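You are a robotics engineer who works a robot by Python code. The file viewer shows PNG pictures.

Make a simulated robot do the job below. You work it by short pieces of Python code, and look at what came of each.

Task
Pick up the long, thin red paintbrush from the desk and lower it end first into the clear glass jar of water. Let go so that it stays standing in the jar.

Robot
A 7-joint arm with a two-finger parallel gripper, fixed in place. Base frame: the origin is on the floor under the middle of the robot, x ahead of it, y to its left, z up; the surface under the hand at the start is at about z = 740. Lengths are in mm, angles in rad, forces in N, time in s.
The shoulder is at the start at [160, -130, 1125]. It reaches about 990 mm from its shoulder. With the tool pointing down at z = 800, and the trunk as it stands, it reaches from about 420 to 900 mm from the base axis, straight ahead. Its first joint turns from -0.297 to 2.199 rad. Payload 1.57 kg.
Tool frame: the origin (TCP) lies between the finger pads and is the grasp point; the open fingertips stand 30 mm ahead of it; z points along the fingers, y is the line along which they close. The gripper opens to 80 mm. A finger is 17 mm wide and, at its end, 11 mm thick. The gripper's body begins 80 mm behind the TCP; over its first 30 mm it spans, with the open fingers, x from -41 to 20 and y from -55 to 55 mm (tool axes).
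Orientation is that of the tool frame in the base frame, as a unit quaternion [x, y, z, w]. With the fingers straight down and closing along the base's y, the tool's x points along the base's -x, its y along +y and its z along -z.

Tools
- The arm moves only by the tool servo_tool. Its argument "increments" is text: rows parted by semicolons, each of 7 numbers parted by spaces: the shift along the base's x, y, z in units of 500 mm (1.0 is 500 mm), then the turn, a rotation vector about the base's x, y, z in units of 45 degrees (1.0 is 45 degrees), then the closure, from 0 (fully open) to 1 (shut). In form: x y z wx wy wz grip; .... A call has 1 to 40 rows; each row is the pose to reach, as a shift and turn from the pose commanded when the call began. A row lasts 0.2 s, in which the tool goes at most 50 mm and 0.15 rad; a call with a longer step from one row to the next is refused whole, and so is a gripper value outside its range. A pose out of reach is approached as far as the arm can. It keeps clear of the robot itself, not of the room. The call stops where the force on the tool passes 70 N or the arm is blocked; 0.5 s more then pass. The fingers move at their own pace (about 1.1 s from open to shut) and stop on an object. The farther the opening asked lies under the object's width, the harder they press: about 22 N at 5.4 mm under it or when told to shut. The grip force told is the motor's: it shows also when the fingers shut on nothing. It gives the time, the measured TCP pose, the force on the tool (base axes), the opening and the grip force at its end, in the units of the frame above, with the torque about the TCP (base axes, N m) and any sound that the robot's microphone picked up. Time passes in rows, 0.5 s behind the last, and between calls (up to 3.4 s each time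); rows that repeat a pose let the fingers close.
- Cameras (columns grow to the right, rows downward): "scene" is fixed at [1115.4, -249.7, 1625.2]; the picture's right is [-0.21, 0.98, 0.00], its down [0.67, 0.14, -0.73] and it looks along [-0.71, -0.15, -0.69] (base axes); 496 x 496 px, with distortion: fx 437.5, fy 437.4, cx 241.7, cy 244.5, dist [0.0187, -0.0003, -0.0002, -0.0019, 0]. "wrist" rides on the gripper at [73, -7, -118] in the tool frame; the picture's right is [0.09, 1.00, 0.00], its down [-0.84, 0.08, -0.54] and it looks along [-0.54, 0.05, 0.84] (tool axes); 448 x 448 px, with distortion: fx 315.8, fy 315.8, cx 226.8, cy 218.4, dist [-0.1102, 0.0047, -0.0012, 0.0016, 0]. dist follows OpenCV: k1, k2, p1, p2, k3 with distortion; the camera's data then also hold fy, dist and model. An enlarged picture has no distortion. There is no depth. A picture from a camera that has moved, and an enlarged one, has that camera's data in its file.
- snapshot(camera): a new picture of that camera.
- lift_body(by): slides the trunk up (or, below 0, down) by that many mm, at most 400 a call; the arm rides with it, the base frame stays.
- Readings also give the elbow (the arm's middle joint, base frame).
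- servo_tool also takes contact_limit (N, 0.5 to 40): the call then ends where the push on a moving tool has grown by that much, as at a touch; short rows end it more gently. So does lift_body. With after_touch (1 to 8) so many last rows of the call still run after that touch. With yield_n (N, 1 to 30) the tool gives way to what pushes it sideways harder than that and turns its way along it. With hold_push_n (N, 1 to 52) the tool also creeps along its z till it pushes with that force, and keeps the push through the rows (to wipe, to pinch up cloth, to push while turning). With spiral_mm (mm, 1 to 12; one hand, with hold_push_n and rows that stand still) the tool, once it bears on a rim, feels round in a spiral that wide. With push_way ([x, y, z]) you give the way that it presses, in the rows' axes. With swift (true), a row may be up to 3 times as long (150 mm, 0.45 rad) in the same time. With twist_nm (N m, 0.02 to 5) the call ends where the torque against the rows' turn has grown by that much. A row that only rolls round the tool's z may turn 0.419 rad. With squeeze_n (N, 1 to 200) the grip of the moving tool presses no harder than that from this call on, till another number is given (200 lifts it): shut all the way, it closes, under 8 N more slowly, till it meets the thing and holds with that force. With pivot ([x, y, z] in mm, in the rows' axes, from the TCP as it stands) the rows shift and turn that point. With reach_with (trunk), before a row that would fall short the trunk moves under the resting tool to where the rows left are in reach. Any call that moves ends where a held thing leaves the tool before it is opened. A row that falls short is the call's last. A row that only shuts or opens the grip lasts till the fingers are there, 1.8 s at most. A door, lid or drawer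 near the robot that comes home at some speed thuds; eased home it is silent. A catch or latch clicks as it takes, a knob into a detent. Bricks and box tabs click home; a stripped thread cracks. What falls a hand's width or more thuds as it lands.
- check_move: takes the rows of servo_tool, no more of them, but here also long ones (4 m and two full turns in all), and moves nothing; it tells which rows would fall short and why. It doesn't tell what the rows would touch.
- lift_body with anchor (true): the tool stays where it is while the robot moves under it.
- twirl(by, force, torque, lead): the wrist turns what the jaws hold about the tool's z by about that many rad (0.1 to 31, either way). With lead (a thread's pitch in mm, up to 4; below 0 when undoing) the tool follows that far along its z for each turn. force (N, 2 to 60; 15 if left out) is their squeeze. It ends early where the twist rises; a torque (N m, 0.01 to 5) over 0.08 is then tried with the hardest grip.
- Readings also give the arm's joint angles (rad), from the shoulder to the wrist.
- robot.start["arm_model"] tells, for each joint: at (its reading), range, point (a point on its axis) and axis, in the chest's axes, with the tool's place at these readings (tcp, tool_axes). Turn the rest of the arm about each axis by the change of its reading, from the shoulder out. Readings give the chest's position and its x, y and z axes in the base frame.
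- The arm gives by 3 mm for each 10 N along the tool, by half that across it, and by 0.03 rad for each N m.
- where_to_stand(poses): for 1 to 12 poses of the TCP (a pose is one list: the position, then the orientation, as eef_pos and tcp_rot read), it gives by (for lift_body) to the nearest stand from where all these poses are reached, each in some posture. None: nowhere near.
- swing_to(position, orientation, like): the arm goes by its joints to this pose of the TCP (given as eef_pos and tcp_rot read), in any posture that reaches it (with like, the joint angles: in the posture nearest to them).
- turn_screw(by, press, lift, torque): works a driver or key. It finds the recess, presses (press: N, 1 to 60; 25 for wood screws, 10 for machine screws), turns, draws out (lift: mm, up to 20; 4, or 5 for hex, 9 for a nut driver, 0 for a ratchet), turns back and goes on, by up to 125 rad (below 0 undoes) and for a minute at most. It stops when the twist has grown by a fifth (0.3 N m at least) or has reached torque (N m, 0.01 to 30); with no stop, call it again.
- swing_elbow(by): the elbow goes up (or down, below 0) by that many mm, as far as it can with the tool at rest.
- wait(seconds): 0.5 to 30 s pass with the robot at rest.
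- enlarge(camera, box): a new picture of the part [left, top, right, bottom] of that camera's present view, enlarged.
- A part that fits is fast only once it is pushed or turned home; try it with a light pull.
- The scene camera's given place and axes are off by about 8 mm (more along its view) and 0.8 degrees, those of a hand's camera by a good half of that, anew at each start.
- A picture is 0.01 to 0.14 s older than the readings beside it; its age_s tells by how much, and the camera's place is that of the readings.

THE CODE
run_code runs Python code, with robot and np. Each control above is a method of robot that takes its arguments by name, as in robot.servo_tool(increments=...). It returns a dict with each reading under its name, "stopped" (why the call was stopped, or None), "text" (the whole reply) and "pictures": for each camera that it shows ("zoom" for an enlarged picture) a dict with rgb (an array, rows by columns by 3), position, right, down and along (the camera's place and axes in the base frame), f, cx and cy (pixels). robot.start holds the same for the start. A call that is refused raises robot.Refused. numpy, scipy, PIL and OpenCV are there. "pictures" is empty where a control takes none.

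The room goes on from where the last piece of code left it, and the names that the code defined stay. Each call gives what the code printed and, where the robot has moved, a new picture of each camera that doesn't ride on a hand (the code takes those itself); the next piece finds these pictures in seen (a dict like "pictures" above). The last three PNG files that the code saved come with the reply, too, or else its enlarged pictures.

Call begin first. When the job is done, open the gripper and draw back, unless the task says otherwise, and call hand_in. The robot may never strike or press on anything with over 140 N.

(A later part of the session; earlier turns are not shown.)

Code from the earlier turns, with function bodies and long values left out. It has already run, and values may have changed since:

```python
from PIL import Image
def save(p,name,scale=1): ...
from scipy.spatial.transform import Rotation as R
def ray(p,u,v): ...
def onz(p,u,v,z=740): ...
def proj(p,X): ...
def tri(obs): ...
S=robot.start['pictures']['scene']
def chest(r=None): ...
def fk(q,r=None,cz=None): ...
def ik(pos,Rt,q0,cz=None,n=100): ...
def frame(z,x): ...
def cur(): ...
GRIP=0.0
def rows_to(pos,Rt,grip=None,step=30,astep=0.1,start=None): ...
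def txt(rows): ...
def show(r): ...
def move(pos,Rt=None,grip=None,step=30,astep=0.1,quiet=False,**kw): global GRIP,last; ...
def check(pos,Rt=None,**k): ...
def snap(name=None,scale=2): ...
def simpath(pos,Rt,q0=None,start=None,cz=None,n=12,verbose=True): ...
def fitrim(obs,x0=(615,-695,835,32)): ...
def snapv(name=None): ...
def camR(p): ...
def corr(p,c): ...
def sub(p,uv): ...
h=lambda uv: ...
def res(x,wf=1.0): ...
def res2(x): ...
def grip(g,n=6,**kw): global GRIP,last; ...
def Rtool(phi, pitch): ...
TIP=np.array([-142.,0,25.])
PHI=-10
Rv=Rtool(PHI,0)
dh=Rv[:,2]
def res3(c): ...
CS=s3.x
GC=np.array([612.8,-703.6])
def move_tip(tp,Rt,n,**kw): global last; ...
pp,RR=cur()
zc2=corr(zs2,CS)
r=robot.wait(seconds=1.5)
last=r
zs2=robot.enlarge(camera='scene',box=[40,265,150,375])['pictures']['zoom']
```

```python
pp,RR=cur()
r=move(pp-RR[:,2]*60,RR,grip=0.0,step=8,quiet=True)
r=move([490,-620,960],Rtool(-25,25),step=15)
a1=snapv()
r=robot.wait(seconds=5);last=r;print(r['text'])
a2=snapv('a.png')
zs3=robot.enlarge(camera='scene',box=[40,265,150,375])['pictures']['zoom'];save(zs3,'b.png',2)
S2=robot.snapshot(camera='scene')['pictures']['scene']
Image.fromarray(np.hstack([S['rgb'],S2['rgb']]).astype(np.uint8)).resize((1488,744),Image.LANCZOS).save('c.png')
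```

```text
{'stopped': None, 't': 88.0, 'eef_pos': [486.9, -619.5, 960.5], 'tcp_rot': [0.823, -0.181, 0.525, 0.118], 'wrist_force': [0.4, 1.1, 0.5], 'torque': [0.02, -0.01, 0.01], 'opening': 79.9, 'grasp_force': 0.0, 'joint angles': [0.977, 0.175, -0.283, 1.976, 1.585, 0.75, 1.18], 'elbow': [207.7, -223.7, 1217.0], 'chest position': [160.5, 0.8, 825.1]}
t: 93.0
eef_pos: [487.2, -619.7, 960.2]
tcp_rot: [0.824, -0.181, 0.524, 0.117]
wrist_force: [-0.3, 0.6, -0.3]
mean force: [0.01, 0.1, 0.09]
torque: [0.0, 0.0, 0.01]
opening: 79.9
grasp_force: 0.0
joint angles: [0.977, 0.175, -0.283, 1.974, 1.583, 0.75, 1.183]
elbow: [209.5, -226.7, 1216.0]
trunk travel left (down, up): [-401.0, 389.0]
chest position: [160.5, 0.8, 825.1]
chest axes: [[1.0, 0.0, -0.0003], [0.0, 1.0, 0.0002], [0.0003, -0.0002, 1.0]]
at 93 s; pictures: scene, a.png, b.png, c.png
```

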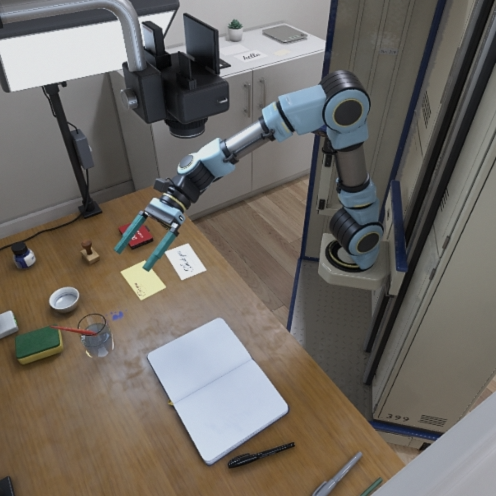

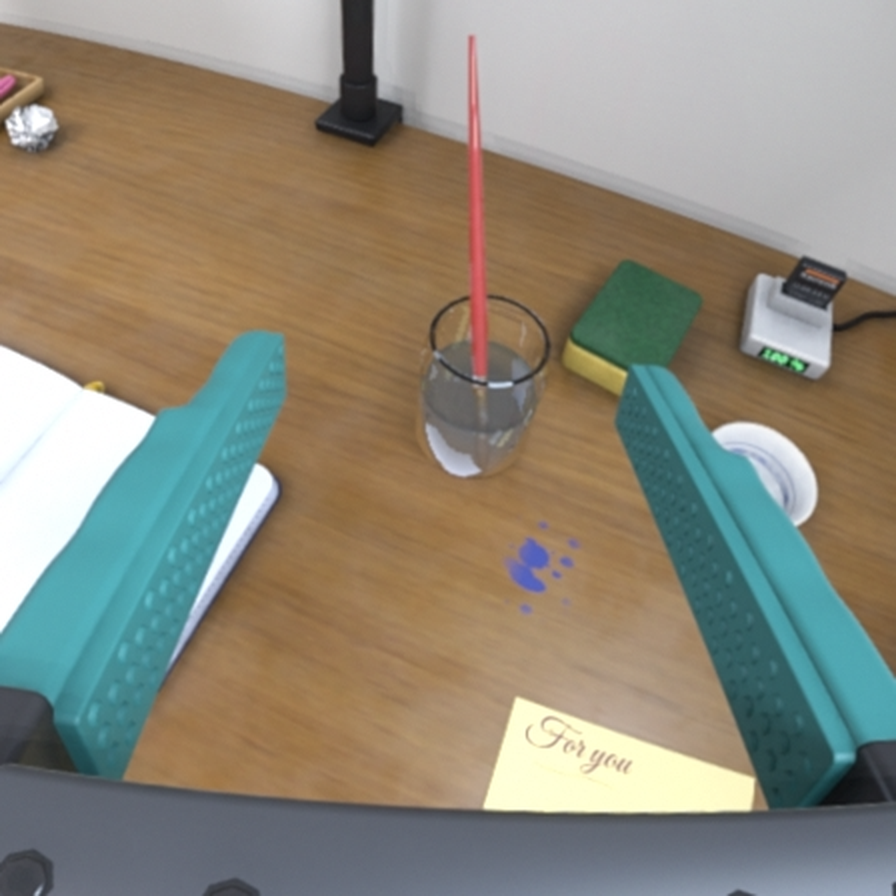

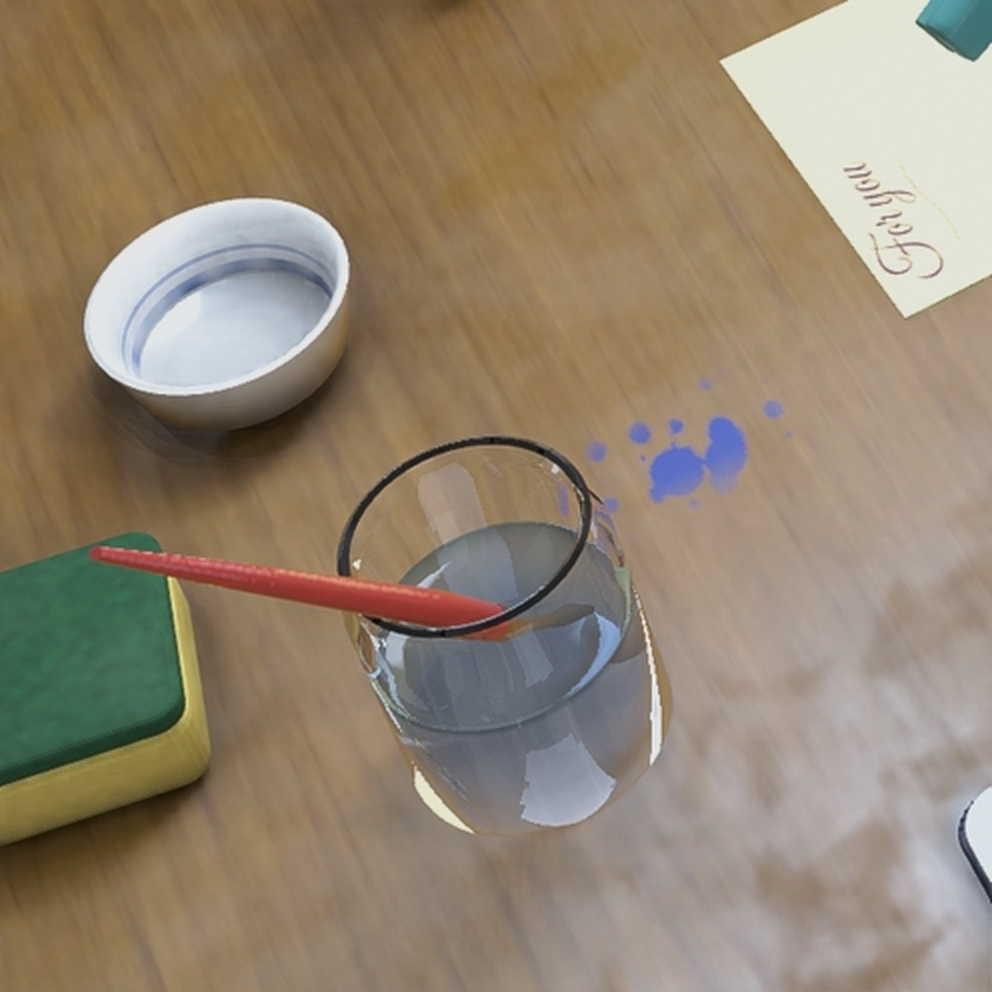

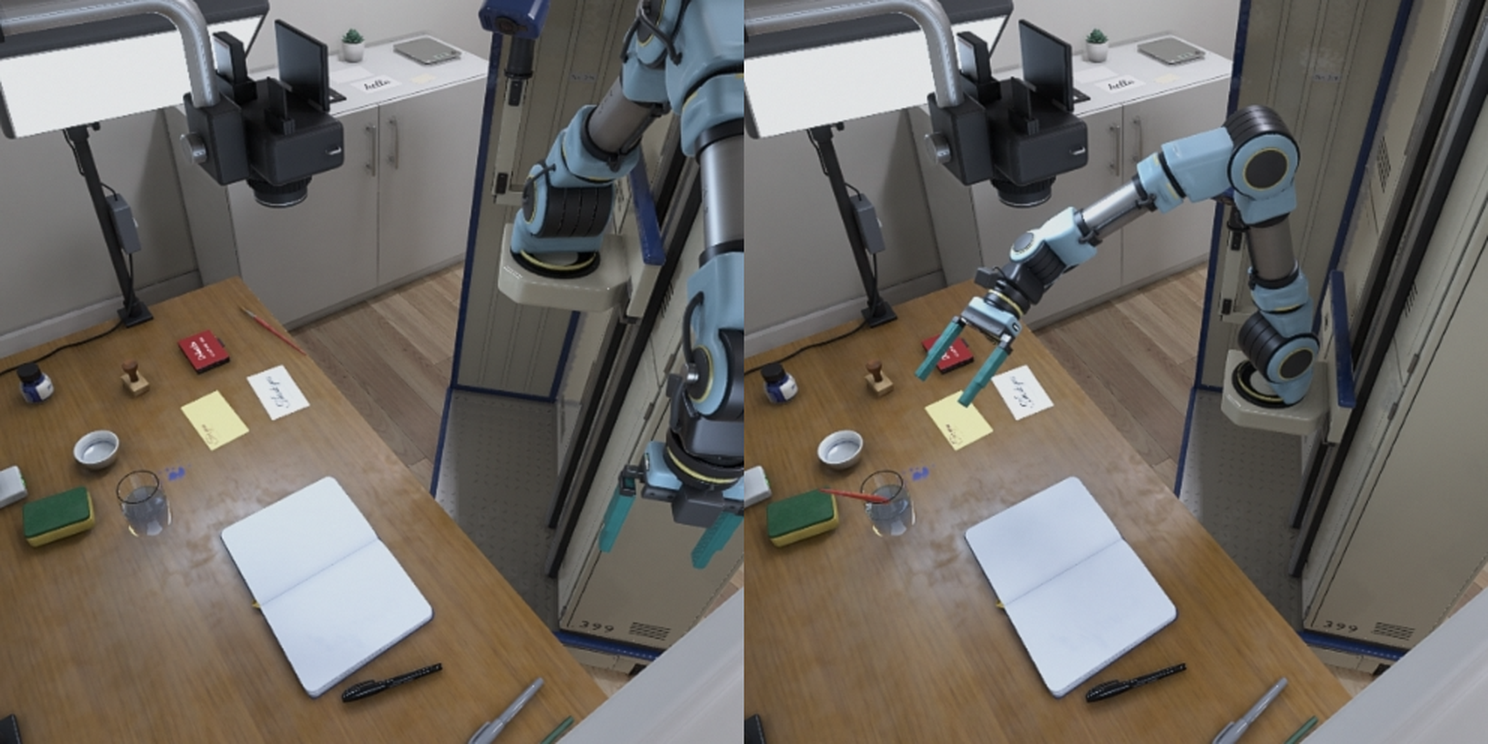

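Request:
hand_in()

```text
Handed in.
```

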